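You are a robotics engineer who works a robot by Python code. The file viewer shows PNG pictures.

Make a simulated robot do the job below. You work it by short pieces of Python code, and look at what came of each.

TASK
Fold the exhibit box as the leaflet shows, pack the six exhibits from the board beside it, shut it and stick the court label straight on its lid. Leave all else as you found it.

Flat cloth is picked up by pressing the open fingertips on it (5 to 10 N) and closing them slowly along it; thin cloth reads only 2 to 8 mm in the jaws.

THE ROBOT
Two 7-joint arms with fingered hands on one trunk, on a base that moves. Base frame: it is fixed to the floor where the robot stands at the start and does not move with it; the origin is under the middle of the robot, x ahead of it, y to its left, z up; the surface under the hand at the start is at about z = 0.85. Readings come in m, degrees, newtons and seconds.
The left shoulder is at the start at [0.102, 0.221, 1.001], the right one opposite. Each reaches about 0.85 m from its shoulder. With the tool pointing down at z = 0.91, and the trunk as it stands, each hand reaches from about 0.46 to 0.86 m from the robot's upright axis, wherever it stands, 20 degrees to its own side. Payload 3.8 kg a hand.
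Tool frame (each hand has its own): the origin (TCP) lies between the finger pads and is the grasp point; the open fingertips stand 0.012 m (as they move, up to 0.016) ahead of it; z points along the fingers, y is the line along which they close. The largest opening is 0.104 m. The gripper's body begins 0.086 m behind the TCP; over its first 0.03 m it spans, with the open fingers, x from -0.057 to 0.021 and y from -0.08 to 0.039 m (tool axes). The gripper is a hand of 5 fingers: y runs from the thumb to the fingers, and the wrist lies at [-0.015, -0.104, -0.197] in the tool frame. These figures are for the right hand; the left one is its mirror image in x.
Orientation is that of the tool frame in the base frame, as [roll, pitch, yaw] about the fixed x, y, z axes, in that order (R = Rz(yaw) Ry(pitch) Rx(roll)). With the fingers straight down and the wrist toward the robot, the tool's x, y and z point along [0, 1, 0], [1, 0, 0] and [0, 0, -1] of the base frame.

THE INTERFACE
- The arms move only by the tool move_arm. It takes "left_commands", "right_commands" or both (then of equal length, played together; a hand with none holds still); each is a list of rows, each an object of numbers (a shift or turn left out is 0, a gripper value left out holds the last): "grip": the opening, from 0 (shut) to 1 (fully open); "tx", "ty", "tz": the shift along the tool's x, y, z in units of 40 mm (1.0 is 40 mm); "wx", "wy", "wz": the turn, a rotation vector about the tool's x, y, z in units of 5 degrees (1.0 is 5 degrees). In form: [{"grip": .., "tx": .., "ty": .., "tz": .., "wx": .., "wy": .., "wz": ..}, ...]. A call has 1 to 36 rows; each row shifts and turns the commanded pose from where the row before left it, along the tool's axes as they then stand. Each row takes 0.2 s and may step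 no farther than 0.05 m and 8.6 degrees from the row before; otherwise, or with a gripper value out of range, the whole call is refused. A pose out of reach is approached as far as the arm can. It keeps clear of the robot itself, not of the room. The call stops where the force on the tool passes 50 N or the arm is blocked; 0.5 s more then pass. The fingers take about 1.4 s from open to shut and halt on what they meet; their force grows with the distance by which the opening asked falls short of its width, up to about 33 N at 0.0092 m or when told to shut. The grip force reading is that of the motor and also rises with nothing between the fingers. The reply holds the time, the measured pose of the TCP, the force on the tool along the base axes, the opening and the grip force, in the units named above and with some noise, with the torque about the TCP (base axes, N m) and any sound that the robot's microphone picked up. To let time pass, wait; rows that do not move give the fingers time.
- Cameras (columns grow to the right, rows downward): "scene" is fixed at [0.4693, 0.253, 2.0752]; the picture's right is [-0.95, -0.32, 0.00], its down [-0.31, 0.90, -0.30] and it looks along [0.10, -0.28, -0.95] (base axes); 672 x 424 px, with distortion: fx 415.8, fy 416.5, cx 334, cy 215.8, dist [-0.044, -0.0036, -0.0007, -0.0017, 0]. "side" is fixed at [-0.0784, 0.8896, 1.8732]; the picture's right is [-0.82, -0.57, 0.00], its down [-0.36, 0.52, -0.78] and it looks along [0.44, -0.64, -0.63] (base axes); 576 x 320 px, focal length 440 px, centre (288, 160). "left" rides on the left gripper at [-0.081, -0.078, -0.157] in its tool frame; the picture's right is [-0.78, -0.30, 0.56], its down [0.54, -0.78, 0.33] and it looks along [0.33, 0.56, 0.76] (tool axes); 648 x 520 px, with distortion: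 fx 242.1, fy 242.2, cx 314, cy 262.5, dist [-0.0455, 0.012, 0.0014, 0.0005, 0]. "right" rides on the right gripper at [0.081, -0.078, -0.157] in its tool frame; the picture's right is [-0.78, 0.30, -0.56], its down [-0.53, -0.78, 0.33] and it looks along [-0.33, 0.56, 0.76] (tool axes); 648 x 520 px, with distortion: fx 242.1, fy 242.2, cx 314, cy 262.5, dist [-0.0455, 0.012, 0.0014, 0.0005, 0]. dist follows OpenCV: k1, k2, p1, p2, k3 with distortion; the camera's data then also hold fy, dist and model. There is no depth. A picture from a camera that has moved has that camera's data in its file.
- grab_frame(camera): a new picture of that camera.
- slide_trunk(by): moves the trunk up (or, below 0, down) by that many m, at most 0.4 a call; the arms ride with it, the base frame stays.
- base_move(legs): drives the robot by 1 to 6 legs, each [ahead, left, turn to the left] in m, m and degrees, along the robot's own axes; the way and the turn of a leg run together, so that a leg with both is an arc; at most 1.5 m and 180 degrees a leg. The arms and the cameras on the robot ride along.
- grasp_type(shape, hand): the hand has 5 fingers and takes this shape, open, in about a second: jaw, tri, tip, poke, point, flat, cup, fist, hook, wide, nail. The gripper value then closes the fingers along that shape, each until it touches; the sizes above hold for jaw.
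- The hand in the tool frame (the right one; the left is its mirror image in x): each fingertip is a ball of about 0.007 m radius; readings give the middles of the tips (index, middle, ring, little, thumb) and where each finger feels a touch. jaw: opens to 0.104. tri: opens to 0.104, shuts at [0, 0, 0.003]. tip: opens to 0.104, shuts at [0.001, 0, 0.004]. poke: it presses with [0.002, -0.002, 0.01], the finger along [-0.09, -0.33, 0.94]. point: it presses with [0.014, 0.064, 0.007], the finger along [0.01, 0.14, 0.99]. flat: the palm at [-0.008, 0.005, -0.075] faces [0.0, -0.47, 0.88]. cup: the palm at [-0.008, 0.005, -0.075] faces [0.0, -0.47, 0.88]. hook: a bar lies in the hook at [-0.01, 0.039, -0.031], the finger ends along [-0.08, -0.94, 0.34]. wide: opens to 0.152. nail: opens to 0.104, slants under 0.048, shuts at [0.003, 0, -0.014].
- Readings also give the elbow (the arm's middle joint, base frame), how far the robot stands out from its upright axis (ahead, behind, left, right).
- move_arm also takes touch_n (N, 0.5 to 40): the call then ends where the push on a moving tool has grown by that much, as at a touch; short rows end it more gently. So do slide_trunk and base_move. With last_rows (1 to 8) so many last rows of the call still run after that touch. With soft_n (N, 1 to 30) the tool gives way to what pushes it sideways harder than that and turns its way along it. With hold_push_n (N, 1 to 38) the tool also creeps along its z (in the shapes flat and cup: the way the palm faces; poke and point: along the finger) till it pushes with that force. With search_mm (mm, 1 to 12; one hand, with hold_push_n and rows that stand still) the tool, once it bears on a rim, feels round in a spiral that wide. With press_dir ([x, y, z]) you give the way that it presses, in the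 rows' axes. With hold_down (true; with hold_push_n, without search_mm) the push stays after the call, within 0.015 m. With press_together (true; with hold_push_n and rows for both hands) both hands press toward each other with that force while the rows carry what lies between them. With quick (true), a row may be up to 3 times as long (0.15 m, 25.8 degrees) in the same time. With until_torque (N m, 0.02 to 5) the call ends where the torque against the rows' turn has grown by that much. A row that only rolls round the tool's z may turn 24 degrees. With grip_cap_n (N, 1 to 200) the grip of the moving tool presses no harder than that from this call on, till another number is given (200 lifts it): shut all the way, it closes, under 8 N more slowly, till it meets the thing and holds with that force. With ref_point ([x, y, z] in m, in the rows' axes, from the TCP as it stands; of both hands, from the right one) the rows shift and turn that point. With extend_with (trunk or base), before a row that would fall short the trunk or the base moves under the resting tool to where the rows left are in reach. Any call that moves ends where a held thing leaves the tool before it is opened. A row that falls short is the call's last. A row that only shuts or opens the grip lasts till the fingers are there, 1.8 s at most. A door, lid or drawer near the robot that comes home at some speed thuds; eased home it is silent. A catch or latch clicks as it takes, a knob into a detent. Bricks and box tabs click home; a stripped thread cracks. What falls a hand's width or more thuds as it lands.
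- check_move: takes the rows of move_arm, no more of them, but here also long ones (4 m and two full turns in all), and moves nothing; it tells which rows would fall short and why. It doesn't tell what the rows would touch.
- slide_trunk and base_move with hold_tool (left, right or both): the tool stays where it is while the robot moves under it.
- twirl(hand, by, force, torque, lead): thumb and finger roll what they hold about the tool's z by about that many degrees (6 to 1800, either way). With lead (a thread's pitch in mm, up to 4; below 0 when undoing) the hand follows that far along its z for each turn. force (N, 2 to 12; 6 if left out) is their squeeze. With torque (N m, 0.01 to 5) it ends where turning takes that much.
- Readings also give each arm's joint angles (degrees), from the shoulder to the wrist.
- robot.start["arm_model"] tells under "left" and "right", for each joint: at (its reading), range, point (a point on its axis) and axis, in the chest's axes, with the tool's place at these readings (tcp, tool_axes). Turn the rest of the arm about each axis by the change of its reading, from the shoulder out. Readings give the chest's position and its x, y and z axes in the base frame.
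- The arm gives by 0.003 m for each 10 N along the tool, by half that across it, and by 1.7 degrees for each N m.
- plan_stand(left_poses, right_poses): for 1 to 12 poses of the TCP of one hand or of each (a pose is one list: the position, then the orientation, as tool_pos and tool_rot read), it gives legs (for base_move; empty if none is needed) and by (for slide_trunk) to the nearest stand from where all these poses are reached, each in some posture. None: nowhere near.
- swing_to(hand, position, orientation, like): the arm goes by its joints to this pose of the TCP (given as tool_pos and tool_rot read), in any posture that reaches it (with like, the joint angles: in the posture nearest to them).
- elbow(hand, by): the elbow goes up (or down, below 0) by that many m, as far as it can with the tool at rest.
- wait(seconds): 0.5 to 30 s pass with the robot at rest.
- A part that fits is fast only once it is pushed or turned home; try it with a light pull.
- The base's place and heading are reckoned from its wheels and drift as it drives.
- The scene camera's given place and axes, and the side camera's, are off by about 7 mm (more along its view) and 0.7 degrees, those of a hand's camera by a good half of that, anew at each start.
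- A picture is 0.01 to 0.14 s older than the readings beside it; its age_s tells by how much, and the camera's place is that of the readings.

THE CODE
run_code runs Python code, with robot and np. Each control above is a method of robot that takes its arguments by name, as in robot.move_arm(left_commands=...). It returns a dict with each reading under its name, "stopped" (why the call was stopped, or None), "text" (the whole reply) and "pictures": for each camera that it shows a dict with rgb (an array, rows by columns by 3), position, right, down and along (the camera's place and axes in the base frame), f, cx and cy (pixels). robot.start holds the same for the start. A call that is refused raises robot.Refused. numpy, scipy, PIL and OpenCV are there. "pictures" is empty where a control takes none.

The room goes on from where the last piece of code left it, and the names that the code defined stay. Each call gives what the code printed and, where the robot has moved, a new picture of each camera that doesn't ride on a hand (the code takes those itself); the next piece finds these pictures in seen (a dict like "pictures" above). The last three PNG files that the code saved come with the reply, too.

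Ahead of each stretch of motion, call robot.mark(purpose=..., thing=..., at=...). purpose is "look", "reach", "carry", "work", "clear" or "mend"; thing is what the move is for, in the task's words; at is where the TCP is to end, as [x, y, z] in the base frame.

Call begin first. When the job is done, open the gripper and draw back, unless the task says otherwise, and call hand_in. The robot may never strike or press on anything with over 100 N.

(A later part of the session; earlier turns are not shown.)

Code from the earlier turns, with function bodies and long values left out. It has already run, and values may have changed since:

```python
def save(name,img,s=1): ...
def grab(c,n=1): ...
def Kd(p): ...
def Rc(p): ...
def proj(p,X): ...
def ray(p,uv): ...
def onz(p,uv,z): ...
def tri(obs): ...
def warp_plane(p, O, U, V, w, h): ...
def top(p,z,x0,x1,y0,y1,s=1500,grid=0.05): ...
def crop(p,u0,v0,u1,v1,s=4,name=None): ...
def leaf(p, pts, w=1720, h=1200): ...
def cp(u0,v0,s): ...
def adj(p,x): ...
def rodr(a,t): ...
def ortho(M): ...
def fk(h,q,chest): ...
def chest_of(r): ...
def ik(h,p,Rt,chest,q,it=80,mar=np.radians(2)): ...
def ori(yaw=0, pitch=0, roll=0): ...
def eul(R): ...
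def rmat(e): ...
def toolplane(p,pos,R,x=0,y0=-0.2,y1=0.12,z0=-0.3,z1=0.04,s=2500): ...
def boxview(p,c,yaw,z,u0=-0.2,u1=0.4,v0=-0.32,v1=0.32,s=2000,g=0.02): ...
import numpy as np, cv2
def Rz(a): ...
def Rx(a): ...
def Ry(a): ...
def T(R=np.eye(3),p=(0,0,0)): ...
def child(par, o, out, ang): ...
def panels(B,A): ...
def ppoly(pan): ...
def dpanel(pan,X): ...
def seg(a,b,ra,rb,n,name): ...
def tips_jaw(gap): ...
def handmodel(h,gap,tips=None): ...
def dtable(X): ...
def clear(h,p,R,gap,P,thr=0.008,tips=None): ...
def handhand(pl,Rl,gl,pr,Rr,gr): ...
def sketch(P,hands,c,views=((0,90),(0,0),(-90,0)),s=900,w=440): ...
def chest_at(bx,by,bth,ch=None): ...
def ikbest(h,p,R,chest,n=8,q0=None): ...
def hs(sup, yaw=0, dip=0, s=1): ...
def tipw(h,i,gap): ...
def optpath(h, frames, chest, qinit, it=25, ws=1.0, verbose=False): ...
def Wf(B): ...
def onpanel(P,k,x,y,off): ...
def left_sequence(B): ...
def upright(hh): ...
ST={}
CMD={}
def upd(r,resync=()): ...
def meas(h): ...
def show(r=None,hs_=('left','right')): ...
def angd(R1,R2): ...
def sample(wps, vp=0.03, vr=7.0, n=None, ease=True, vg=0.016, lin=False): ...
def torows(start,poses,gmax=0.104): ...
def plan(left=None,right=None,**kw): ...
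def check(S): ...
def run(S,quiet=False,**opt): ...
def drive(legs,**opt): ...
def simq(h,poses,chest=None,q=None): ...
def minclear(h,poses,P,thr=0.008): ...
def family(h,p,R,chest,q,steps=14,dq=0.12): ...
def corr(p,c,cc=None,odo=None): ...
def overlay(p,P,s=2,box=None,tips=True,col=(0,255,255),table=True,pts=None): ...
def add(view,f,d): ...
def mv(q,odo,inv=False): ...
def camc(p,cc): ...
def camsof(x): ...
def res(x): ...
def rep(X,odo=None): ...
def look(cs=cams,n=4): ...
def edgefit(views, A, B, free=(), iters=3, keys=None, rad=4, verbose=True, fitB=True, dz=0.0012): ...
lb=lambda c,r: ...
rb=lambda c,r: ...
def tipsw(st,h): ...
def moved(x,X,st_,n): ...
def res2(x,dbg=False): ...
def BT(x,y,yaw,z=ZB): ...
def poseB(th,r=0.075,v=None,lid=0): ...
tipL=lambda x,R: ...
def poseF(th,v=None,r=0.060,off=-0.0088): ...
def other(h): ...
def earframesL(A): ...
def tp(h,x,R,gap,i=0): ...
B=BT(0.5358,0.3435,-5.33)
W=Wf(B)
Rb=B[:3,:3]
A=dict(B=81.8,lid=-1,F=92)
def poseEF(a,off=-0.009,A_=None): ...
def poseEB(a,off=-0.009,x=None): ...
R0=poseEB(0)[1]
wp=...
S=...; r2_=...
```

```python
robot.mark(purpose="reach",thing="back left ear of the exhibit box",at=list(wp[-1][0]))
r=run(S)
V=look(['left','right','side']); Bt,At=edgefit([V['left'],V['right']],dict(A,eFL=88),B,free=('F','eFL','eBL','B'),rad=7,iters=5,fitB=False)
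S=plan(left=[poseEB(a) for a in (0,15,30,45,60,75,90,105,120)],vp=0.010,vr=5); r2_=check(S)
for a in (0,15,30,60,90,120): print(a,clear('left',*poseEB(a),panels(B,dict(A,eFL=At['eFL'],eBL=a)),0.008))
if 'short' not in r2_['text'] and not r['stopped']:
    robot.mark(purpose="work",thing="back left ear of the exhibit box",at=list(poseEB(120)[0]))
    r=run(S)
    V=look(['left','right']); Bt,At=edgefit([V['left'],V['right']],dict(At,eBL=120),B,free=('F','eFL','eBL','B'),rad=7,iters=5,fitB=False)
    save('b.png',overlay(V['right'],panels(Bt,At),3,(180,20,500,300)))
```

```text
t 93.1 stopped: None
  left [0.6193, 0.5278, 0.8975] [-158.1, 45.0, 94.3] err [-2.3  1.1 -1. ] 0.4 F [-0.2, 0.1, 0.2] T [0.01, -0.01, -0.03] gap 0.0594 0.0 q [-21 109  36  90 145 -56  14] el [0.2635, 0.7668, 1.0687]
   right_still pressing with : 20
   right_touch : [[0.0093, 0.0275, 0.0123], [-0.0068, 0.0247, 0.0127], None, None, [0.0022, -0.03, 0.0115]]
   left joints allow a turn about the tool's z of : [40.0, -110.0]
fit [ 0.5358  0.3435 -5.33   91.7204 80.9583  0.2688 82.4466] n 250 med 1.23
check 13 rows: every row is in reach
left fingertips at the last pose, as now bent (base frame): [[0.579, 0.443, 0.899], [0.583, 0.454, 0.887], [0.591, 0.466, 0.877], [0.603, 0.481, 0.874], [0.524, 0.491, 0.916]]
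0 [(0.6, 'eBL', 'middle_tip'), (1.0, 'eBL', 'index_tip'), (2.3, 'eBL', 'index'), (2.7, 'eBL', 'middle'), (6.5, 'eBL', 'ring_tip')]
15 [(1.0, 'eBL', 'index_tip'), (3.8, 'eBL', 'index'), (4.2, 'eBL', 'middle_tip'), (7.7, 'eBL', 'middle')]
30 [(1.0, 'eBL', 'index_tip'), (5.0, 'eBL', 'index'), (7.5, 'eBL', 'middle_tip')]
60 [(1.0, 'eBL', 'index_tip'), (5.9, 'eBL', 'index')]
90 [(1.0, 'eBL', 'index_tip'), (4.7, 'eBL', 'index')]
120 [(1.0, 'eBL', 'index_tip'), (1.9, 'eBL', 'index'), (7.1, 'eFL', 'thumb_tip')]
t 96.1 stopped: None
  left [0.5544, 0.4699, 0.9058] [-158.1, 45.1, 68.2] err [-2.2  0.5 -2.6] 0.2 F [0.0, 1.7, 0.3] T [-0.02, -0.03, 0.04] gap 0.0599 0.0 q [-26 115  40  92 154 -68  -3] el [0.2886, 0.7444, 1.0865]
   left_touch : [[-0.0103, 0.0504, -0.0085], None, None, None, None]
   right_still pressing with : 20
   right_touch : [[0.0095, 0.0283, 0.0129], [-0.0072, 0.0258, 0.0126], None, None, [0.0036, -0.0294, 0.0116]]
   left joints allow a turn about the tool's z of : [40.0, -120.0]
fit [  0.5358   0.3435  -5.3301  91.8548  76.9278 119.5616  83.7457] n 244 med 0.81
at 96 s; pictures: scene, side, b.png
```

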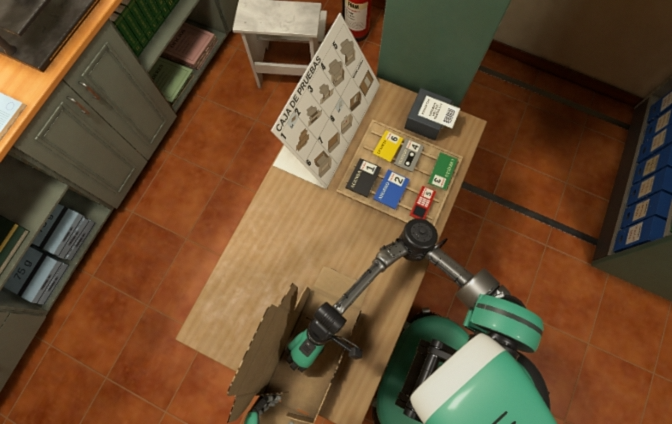

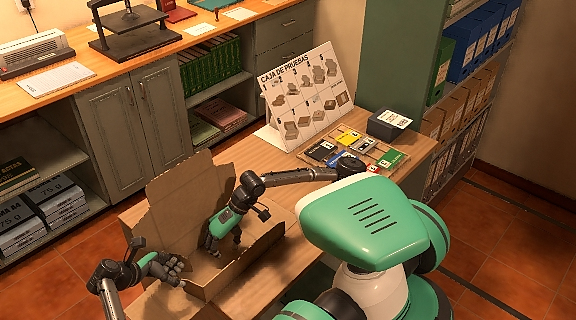

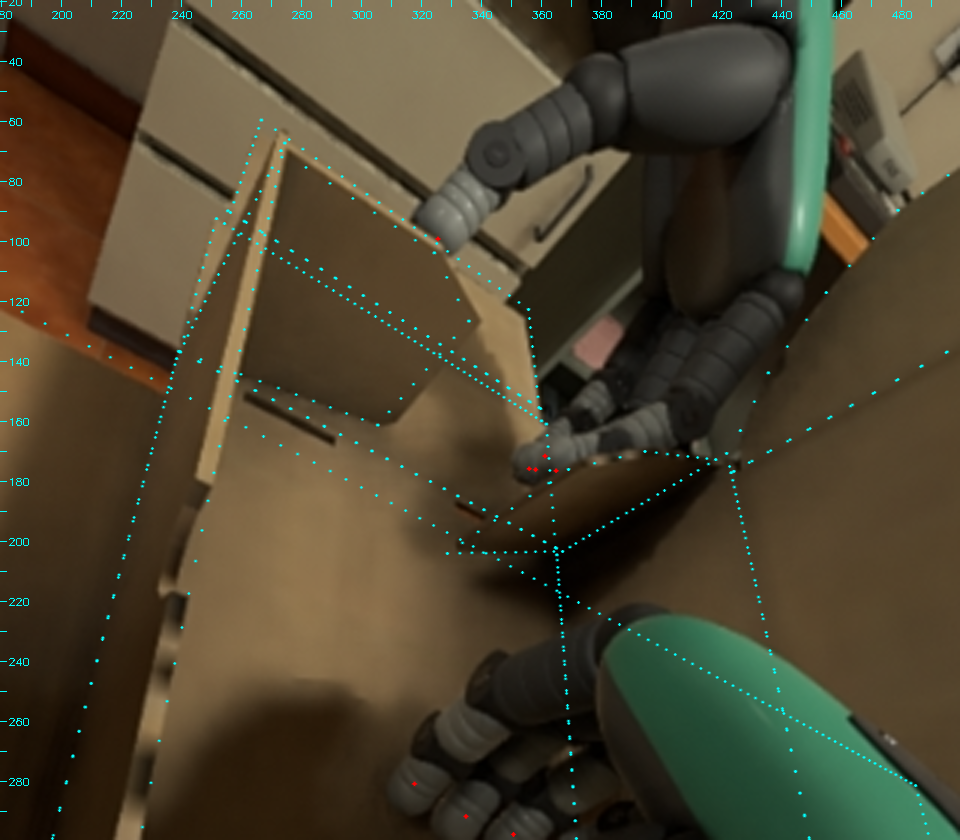

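```python
A=dict(B=82,lid=-1,F=92,eFL=77,eBL=80); Pn=panels(B,A); chest=chest_of(ST)
def holdL(vf,pitch=-4,hd=-82,u=0.012,dz=0.0,gap=0.104):
    R=Rb@ori(hd,pitch); return tp('left',W(u,vf,0.0015+0.0078+dz),R,gap,1)
for vf in (0.05,0.06,0.07):
  for hd in (-70,-85):
    o=holdL(vf,hd=hd); print(vf,hd,np.round((o[0]+o[1]@tipw('left',4,0.104)-B[:3,3])@Rb,3),clear('left',*o,{k:v for k,v in Pn.items() if k!='base'},0.007))
    b=ikbest('left',o[0],o[1],chest,q0=np.radians([87,61,-44,97,106,-97,-48])); print('   ',np.round(np.degrees(b[1])),np.round(b[4][3],2))
```

```text
0.05 -70 [-0.039  0.158  0.02 ] [(0.1, 'eFL', 'thumb'), (3.7, 'table', 'middle_tip'), (4.7, 'table', 'index_tip')]
    [ 80.  68. -44. 115. 102. -81. -24.] [0.3  0.75 0.96]
0.05 -85 [-0.009  0.167  0.02 ] [(3.7, 'table', 'middle_tip'), (4.7, 'table', 'index_tip')]
    [ 82.  61. -45. 106. 106. -89. -41.] [0.32 0.73 0.95]
0.06 -70 [-0.039  0.168  0.02 ] [(3.7, 'table', 'middle_tip'), (4.7, 'table', 'index_tip')]
    [ 79.  69. -44. 115. 103. -81. -26.] [0.29 0.76 0.96]
0.06 -85 [-0.009  0.177  0.02 ] [(3.7, 'table', 'middle_tip'), (4.7, 'table', 'index_tip')]
    [ 81.  63. -44. 105. 107. -89. -42.] [0.32 0.74 0.95]
0.07 -70 [-0.039  0.178  0.02 ] [(3.7, 'table', 'middle_tip'), (4.7, 'table', 'index_tip')]
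    [ 79.  70. -43. 114. 104. -81. -27.] [0.29 0.76 0.96]
0.07 -85 [-0.009  0.187  0.02 ] [(3.7, 'table', 'middle_tip'), (4.7, 'table', 'index_tip')]
    [ 81.  64. -44. 105. 107. -89. -44.] [0.31 0.74 0.95]
at 96 s; pictures: none, as the robot has not moved
```

```python
oL=holdL(0.06); X,r_,n_=handmodel('left',0.104); OL=(X@oL[1].T+oL[0],r_)
qn=np.radians(ST['right_joint angles'])
f1=[];f2=[]
for a in (0,30,60,90,126):
    P=panels(B,dict(A,eFR=a)); f1.append(dict(n='eF%d'%a,x=onpanel(P,'eFR',0.052,-0.040,-0.010),i=4,gap=0.06,Rn=Rb@ori(30+0.4*a,10,10-a*0.08),P=P,touch=('eFR',),cl=0.008,other=OL))
for a in (0,30,60,90,126):
    P=panels(B,dict(A,eFR=80,eBR=a)); f2.append(dict(n='eB%d'%a,x=onpanel(P,'eBR',np.interp(a,[0,40],[0.058,0.054]),0.042,-0.009),i=0,gap=0.06,Rn=Rb@Rz(0.22*a)@Ry(10)@hs(0,0,46,-1)@Rx(8),P=P,touch=('eBR',),cl=0.008,other=OL))
c,Q1,o1=optpath('right',f1,chest,qn,verbose=True,ws=0.5)
c,Q2,o2=optpath('right',f2,chest,Q1[-1],verbose=True,ws=0.5)
for f,o in list(zip(f1,o1))+list(zip(f2,o2)): print(f['n'],clear('right',*o,f['P'],0.008),handhand(*oL,*o))
hl=('left',)+oL
save('a.png',np.vstack([sketch(f['P'],[('right',)+o,hl],W(0.0,-0.05,0.08),s=750,w=400) for f,o in [(f1[0],o1[0]),(f1[-1],o1[-1]),(f2[0],o2[0]),(f2[-1],o2[-1])]]))
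```

```text
eF0 [ 94  53 -58 130  80 -75  38] dR [-5  6  8] el [ 0.26 -0.17  0.96] [(-1.3, 'eFR', 'thumb'), (1.3, 'eFR', 'thumb_tip')]
eF30 [ 92  52 -57 125  82 -70  27] dR [-2  4  2] el [ 0.26 -0.17  0.96] [(1.3, 'eFR', 'thumb_tip'), (1.4, 'eFR', 'thumb')]
eF60 [ 92  48 -57 120  84 -67  14] dR [-1  1  0] el [ 0.28 -0.16  0.95] [(1.3, 'eFR', 'thumb_tip'), (2.2, 'eFR', 'thumb')]
eF90 [ 92  41 -58 114  87 -67   2] dR [ 0  0 -1] el [ 0.3  -0.13  0.95] [(1.3, 'eFR', 'thumb_tip'), (2.1, 'eFR', 'thumb')]
eF126 [ 93  35 -59 111  90 -67  -8] dR [ 0 -1 -3] el [ 0.32 -0.11  0.94] [(1.3, 'eFR', 'thumb_tip'), (1.4, 'eFR', 'thumb')]
eB0 [ 97  56 -66 102 100 -61  55] dR [1 0 2] el [ 0.25 -0.18  0.97] [(0.5, 'eBR', 'middle_tip'), (0.8, 'eBR', 'index_tip'), (2.2, 'eBR', 'index'), (2.9, 'eBR', 'middle')]
eB30 [ 97  57 -66 105 104 -63  51] dR [0 0 1] el [ 0.24 -0.18  0.97] [(0.8, 'eBR', 'index_tip')]
eB60 [ 96  56 -65 105 108 -65  45] dR [0 0 1] el [ 0.25 -0.18  0.97] [(0.9, 'eBR', 'index_tip')]
eB90 [ 96  52 -65 102 113 -66  37] dR [ 3 -1  3] el [ 0.26 -0.17  0.97] [(1.1, 'eBR', 'index_tip')]
eB126 [ 90  47 -63  96 121 -61  18] dR [13 -7  4] el [ 0.28 -0.15  0.94] [(1.2, 'eBR', 'index_tip'), (2.2, 'eBR', 'index')]
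eF0 [(-1.3, 'eFR', 'thumb'), (1.3, 'eFR', 'thumb_tip')] (169.6, 'index_tip', 'index_tip')
eF30 [(1.3, 'eFR', 'thumb_tip'), (1.4, 'eFR', 'thumb')] (161.5, 'index', 'index_tip')
eF60 [(1.3, 'eFR', 'thumb_tip'), (2.2, 'eFR', 'thumb')] (139.4, 'middle', 'index_tip')
eF90 [(1.3, 'eFR', 'thumb_tip'), (2.1, 'eFR', 'thumb')] (109.0, 'middle', 'index_tip')
eF126 [(1.3, 'eFR', 'thumb_tip'), (1.4, 'eFR', 'thumb')] (74.7, 'index', 'index_tip')
eB0 [(0.5, 'eBR', 'middle_tip'), (0.8, 'eBR', 'index_tip'), (2.2, 'eBR', 'index'), (2.9, 'eBR', 'middle'), (7.1, 'eBR', 'ring_tip')] (234.2, 'little_tip', 'index_tip')
eB30 [(0.8, 'eBR', 'index_tip'), (4.8, 'eBR', 'index'), (7.6, 'eBR', 'middle_tip')] (224.2, 'ring', 'index_tip')
eB60 [(0.9, 'eBR', 'index_tip'), (5.7, 'eBR', 'index')] (204.8, 'middle', 'index_tip')
eB90 [(1.1, 'eBR', 'index_tip'), (4.7, 'eBR', 'index')] (177.9, 'middle', 'index_tip')
eB126 [(1.2, 'eBR', 'index_tip'), (2.2, 'eBR', 'index'), (3.3, 'eBR', 'middle_tip'), (3.6, 'eBR', 'middle'), (5.4, 'eBR', 'ring_tip'), (6.0, 'eBR', 'ring'), (7.0, 'eFR', 'thumb_tip'), (7.9, 'B', 'middle')] (145.4, 'middle', 'index_tip')
at 96 s; pictures: a.png
```

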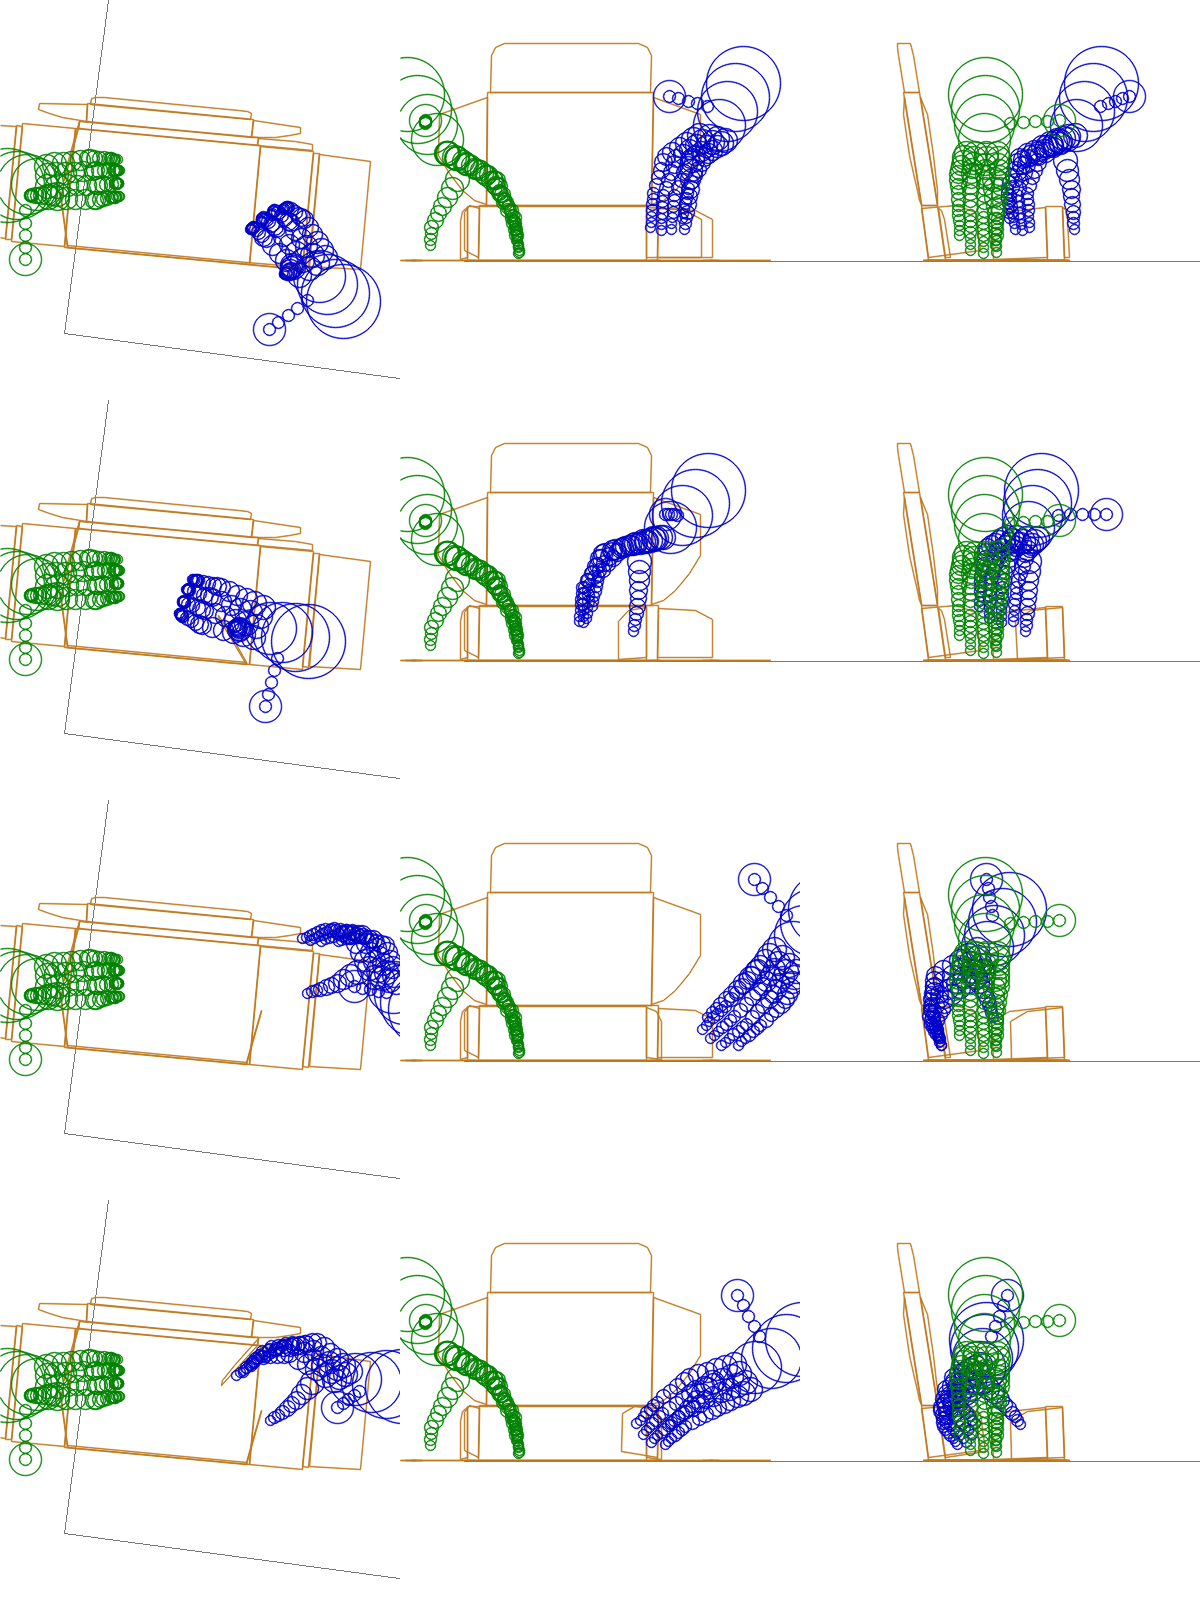

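```python
A0=dict(A); A=dict(A,eBL=0)
pr,Rr_,gr=CMD['right']
wl=[poseEB(128),poseEB(128),poseEB(112,-0.012),poseEB(85,-0.026)]
wl=[poseEB(128),poseEB(112,-0.012),poseEB(85,-0.026)]
S=plan(left=wl,vp=0.010); n=len(S['left'])
S['right']=[(pr+[0,0,z],Rr_,gr) for z in np.interp(np.arange(n),[n-4,n-1],[0,0.02])]
A=A0; r2_=check(S)
if 'short' not in r2_['text']:
    robot.mark(purpose="clear",thing="ears and base of the exhibit box",at=list(wl[-1][0]+[0,0,0.09]))
    r=run(S)
    if not r['stopped']:
        r=robot.slide_trunk(by=0.09); ST.clear(); upd(r,('left','right')); show(r); print(r['chest position'],r['chest axes'],r['trunk travel left (down, up)'])
        V=look(); Bt,At=edgefit([V['left'],V['right'],V['side'],V['scene']],A,B,free=('F','eFL','eBL','B','lid'),rad=5,iters=5)
        save('a.png',overlay(V['right'],panels(Bt,At),2))
```

```text
check 8 rows: every row is in reach
left fingertips at the last pose, as now bent (base frame): [[0.583, 0.492, 0.899], [0.586, 0.504, 0.887], [0.592, 0.517, 0.877], [0.602, 0.533, 0.874], [0.522, 0.533, 0.915]]
right fingertips at the last pose, as now bent (base frame): [[0.543, 0.34, 0.868], [0.558, 0.332, 0.869], [0.574, 0.328, 0.872], [0.589, 0.323, 0.884], [0.528, 0.288, 0.871]]
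t 98.2 stopped: stopped in row 8 (right hand): the held thing left the tool; the commanded pose is now the measured one
  left [0.5563, 0.5141, 0.9075] [-157.8, 45.2, 75.6] err [0. 0. 0.] 0.0 F [-1.1, -0.7, -0.4] T [0.01, -0.03, -0.04] gap 0.06 0.0 q [-22 106  42  94 146 -70   3] el [0.2591, 0.7709, 1.0579]
  right [0.5369, 0.3121, 0.8673] [-179.6, -0.2, 156.4] err [0. 0. 0.] 0.0 F [0.0, 0.4, 0.1] T [-0.01, 0.03, 0.01] gap 0.041 0.1 q [102  25 -71  99  86 -70   0] el [0.355, -0.0638, 0.976]
   left joints allow a turn about the tool's z of : [40.0, -120.0]
   right joints allow a turn about the tool's z of : [180.0, -100.0]
   stopped in row 8 (right hand) : the held thing left the tool; the commanded pose is now the measured one
at 98 s; pictures: scene, side
```

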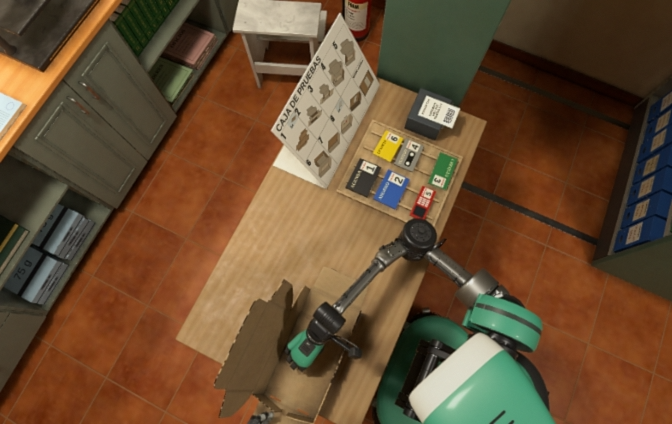

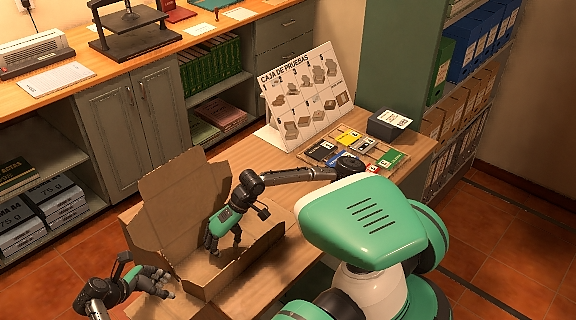

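```python
V=look()
for b0 in (80,74):
    Bt,At=edgefit([V['left'],V['right'],V['side'],V['scene']],dict(A,B=b0),B,free=('F','eFL','eBL','B','lid'),rad=6,iters=5)
save('a.png',overlay(V['right'],panels(Bt,At),2)); save('b.png',overlay(V['left'],panels(Bt,At),2)); save('c.png',overlay(V['side'],panels(Bt,At),4,(60,130,330,320)))
```

```text
fit [ 0.5372  0.3442 -5.5052 91.3713 78.5701 80.4378 78.3225 -3.6976] n 697 med 0.72
fit [ 0.5372  0.3442 -5.5085 91.3409 78.5272 80.4688 78.3659 -3.7386] n 697 med 0.73
at 98 s; pictures: a.png, b.png, c.png
```

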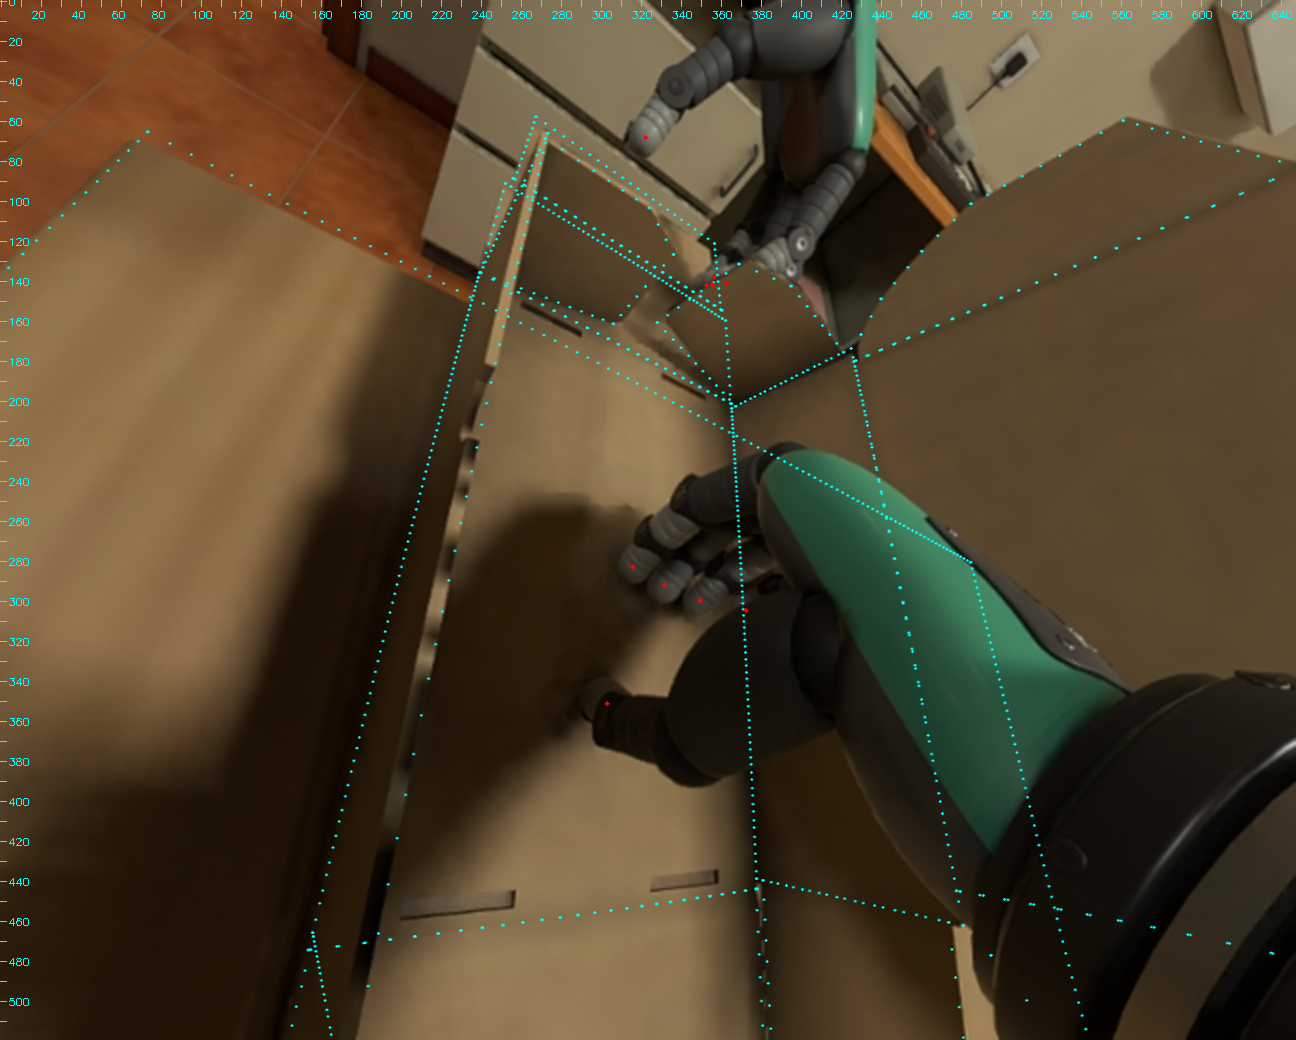

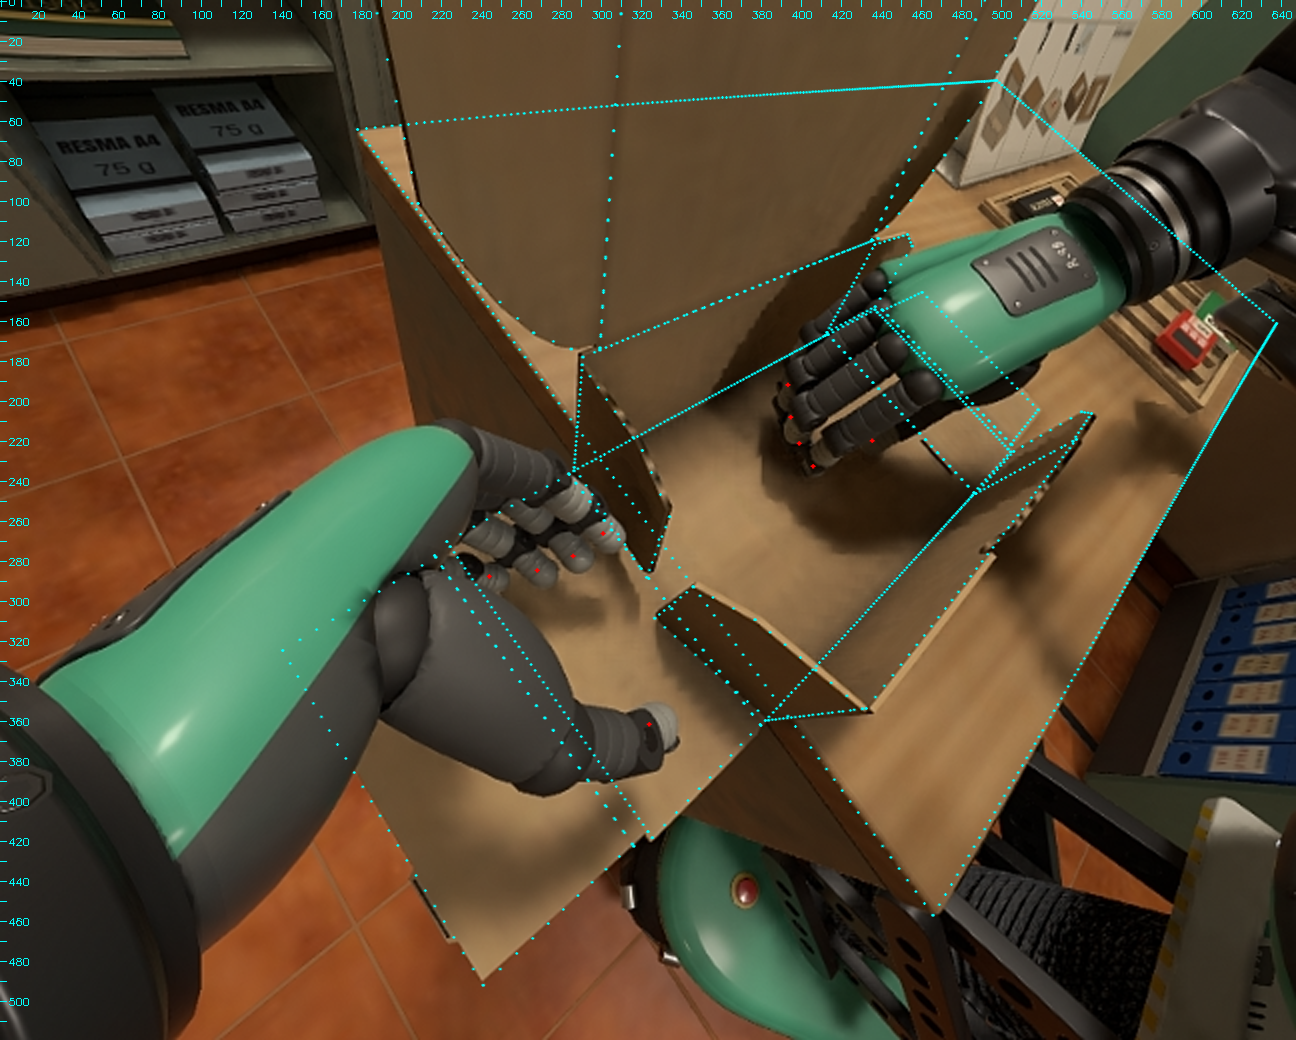

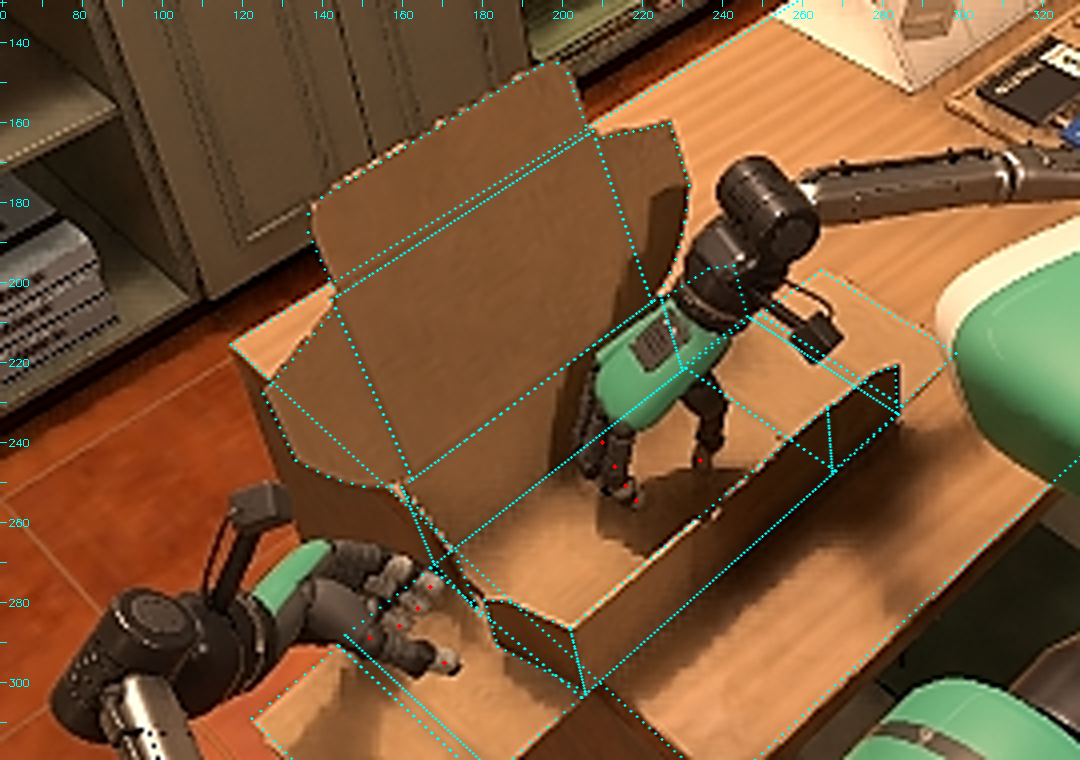

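```python
B=Bt; A=dict(At); W=Wf(B); Rb=B[:3,:3]
robot.mark(purpose="clear",thing="ears and base of the exhibit box",at=list(meas('right')[0]+[0,0,0.09]))
r=robot.slide_trunk(by=0.09); ST.clear(); upd(r,('left','right')); show(r); print(r['chest position'],r['chest axes'],r['trunk travel left (down, up)'])
```

```text
t 99.8 stopped: None
  left [0.557, 0.5138, 0.9954] [-157.9, 45.5, 75.4] err [0. 0. 0.] 0.0 F [-0.4, 0.8, -0.2] T [0.02, -0.02, 0.0] gap 0.06 0.1 q [-38 115  41  84 154 -68  -5] el [0.2543, 0.7524, 1.1806]
  right [0.5386, 0.3135, 0.9548] [-179.6, -0.3, 156.5] err [0. 0. 0.] 0.0 F [1.1, 0.0, 0.5] T [-0.02, 0.03, -0.04] gap 0.041 0.1 q [ 78  15 -54  90  73 -82 -10] el [0.3166, -0.0163, 1.013]
[0.0425, 0.2956, 1.1145] [[0.9751, -0.1168, -0.1885], [0.1189, 0.9929, -0.0003], [0.1872, -0.0221, 0.9821]] [-0.188, 0.269]
at 100 s; pictures: scene, side
```

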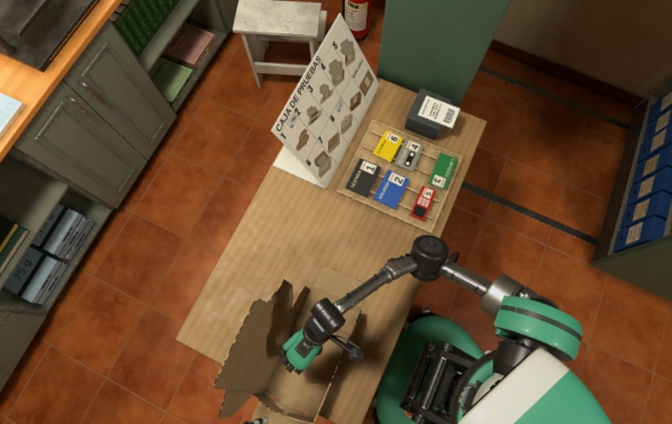

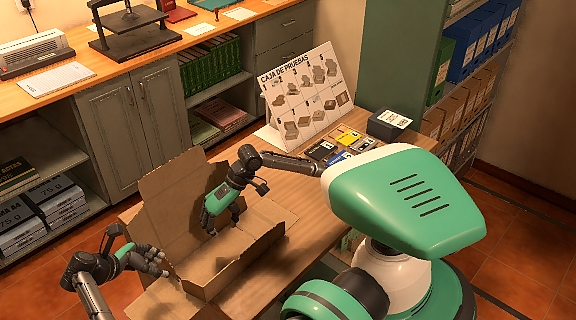

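```python
chest=chest_of(ST); Pn=panels(B,A)
def poseEFR(a,off=-0.010,dz=0):
    P=panels(B,dict(A,eFR=a)); return tp('right',onpanel(P,'eFR',0.052,-0.040,off)+[0,0,dz],Rb@ori(34+0.36*a,10,8-a*0.06),0.06,4)
def poseEBR(a,off=-0.009,x=None):
    P=panels(B,dict(A,eBR=a)); return tp('right',onpanel(P,'eBR',x or np.interp(a,[0,40],[0.058,0.054]),0.043,off),Rb@Rz(0.22*a)@Ry(10)@hs(0,0,46,-1)@Rx(8),0.06)
wl=[holdL(0.068,dz=0.095),holdL(0.06,dz=0.05),holdL(0.06,dz=0.006)+(0.6,)]
wr=[poseEFR(0,-0.022,0.058),poseEFR(0,-0.022,0.0)+(0.6,)]
S=plan(left=wl,right=wr,vp=0.025); r2_=check(S)
print(minclear('left',S['left'],Pn,0.008),minclear('right',S['right'],Pn,0.008),min(handhand(*a,*b) for a,b in zip(S['left'],S['right'])))
for h in S: print(simq(h,S[h])[-1])
S2={'right':S['right'][1::3]+sample([wr[-1][:3]]+[poseEFR(a) for a in (0,30,60,90,126)]+[poseEBR(0),poseEBR(60),poseEBR(126)],vp=0.04)}; check(S2)
for o in simq('right',S2['right'])[::3]: print(o)
```

```text
check 18 rows: every row is in reach
left fingertips at the last pose, as now bent (base frame): [[0.534, 0.424, 0.87], [0.551, 0.425, 0.87], [0.568, 0.425, 0.874], [0.584, 0.422, 0.886], [0.537, 0.499, 0.877]]
right fingertips at the last pose, as now bent (base frame): [[0.473, 0.217, 0.908], [0.481, 0.203, 0.906], [0.49, 0.188, 0.908], [0.498, 0.173, 0.917], [0.428, 0.186, 0.9]]
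[(7.3, 17, 'base', 'middle_tip')] [] (133.7, 'index_tip', 'index')
(array([-49, 121,  48,  99, 133, -53, -63]), np.float64(0.0), np.float64(0.0), array([0.29, 0.73, 1.17]))
(array([ 50,  50, -43, 133,  51, -68,  33]), np.float64(0.0), np.float64(0.0), array([ 0.17, -0.15,  0.96]))
check 31 rows: every row is in reach
right fingertips at the last pose, as now bent (base frame): [[0.56, 0.239, 0.91], [0.563, 0.227, 0.899], [0.568, 0.214, 0.89], [0.578, 0.197, 0.887], [0.515, 0.209, 0.922]]
(array([ 75,  21, -52,  99,  72, -81,  -4]), np.float64(0.0), np.float64(0.0), array([ 0.3 , -0.04,  1.  ]))
(array([ 58,  48, -40, 134,  59, -75,  35]), np.float64(0.0), np.float64(0.0), array([ 0.2 , -0.15,  0.98]))
(array([ 51,  49, -44, 130,  53, -67,  31]), np.float64(0.0), np.float64(0.0), array([ 0.18, -0.15,  0.96]))
(array([ 60,  41, -48, 114,  69, -65,   2]), np.float64(0.0), np.float64(0.0), array([ 0.22, -0.12,  0.97]))
(array([ 65,  29, -52, 103,  79, -68, -20]), np.float64(0.0), np.float64(0.0), array([ 0.27, -0.08,  0.97]))
(array([ 64,  31, -50, 102,  79, -67,  -8]), np.float64(0.0), np.float64(0.0), array([ 0.26, -0.08,  0.96]))
(array([ 62,  34, -46,  99,  80, -66,   6]), np.float64(0.0), np.float64(0.0), array([ 0.24, -0.1 ,  0.96]))
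(array([ 60,  38, -43,  95,  81, -66,  20]), np.float64(0.0), np.float64(0.0), array([ 0.23, -0.11,  0.97]))
(array([ 60,  40, -41,  92,  80, -67,  38]), np.float64(0.0), np.float64(0.0), array([ 0.23, -0.12,  0.97]))
(array([ 59,  41, -41,  97,  86, -72,  39]), np.float64(0.0), np.float64(0.0), array([ 0.22, -0.13,  0.97]))
(array([ 66,  29, -45,  84,  90, -79,  26]), np.float64(0.0), np.float64(0.0), array([ 0.27, -0.08,  0.97]))
at 100 s; pictures: scene, side
```

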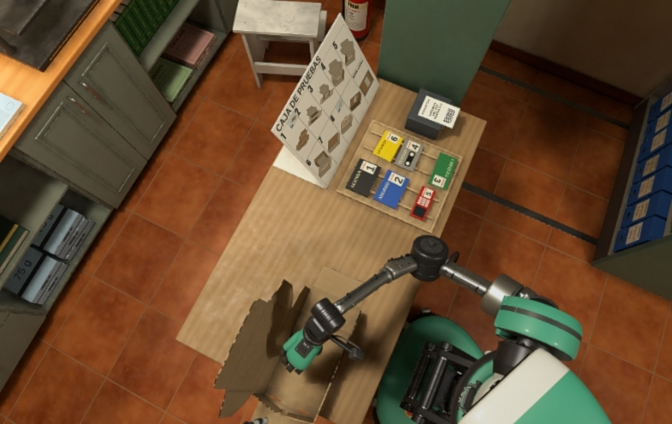

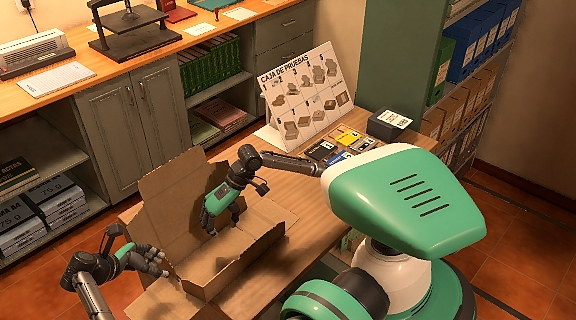

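```python
robot.mark(purpose="reach",thing="front right ear of the exhibit box",at=list(wr[-1][0]))
r=run(S)
if not r['stopped']:
    robot.mark(purpose="work",thing="hold down the base of the exhibit box",at=list(holdL(0.06)[0]))
    CL0=[np.array(x) for x in CMD['left'][:2]]
    r=run({'left':[tuple(CMD['left'])]*8},hold_push_n=16,hold_down=True)
    V=look(); Bt,At=edgefit([V['left'],V['right'],V['side'],V['scene']],A,B,free=('F','eFL','eBL','B','lid'),rad=5,iters=5)
    save('a.png',overlay(V['right'],panels(Bt,At),2)); save('b.png',overlay(V['left'],panels(Bt,At),2))
```

```text
t 104.5 stopped: None
  left [0.5387, 0.4616, 0.8778] [-175.7, 0.0, 2.5] err [-2.7  0.8  2.7] 0.3 F [0.0, -0.1, 0.2] T [0.01, 0.01, 0.01] gap 0.1033 0.0 q [-49 121  48 100 132 -53 -62] el [0.2923, 0.7312, 1.1745]
  right [0.4512, 0.1987, 0.907] [169.9, -7.9, 120.1] err [-1.9 -0.7  3. ] 0.2 F [-0.5, -0.4, 0.0] T [0.01, 0.02, -0.01] gap 0.0591 0.1 q [ 50  50 -43 134  52 -69  33] el [0.1726, -0.1551, 0.9628]
   left joints allow a turn about the tool's z of : [80.0, -40.0]
   right joints allow a turn about the tool's z of : [120.0, -210.0]
t 106.3 stopped: None
  left [0.5384, 0.4609, 0.8675] [-177.5, -0.8, 2.5] err [0. 0. 0.] 0.0 F [-0.9, 3.7, 16.6] T [-0.92, -0.17, -0.04] gap 0.1027 0.0 q [-51 120  49 100 133 -51 -64] el [0.2867, 0.7316, 1.1654]
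   left_mean force : [-0.57, 1.66, 10.35]
   left_still pressing with : 16
   left_touch : [None, [0.008, 0.0611, 0.0115], None, None, None]
   right_mean force : [0.04, 0.0, -0.16]
   left joints allow a turn about the tool's z of : [80.0, -40.0]
fit [ 0.5338  0.3432 -5.6135 92.6291 74.597  79.0611 76.0024 -1.6504] n 695 med 0.74
at 106 s; pictures: scene, side, a.png, b.png
```

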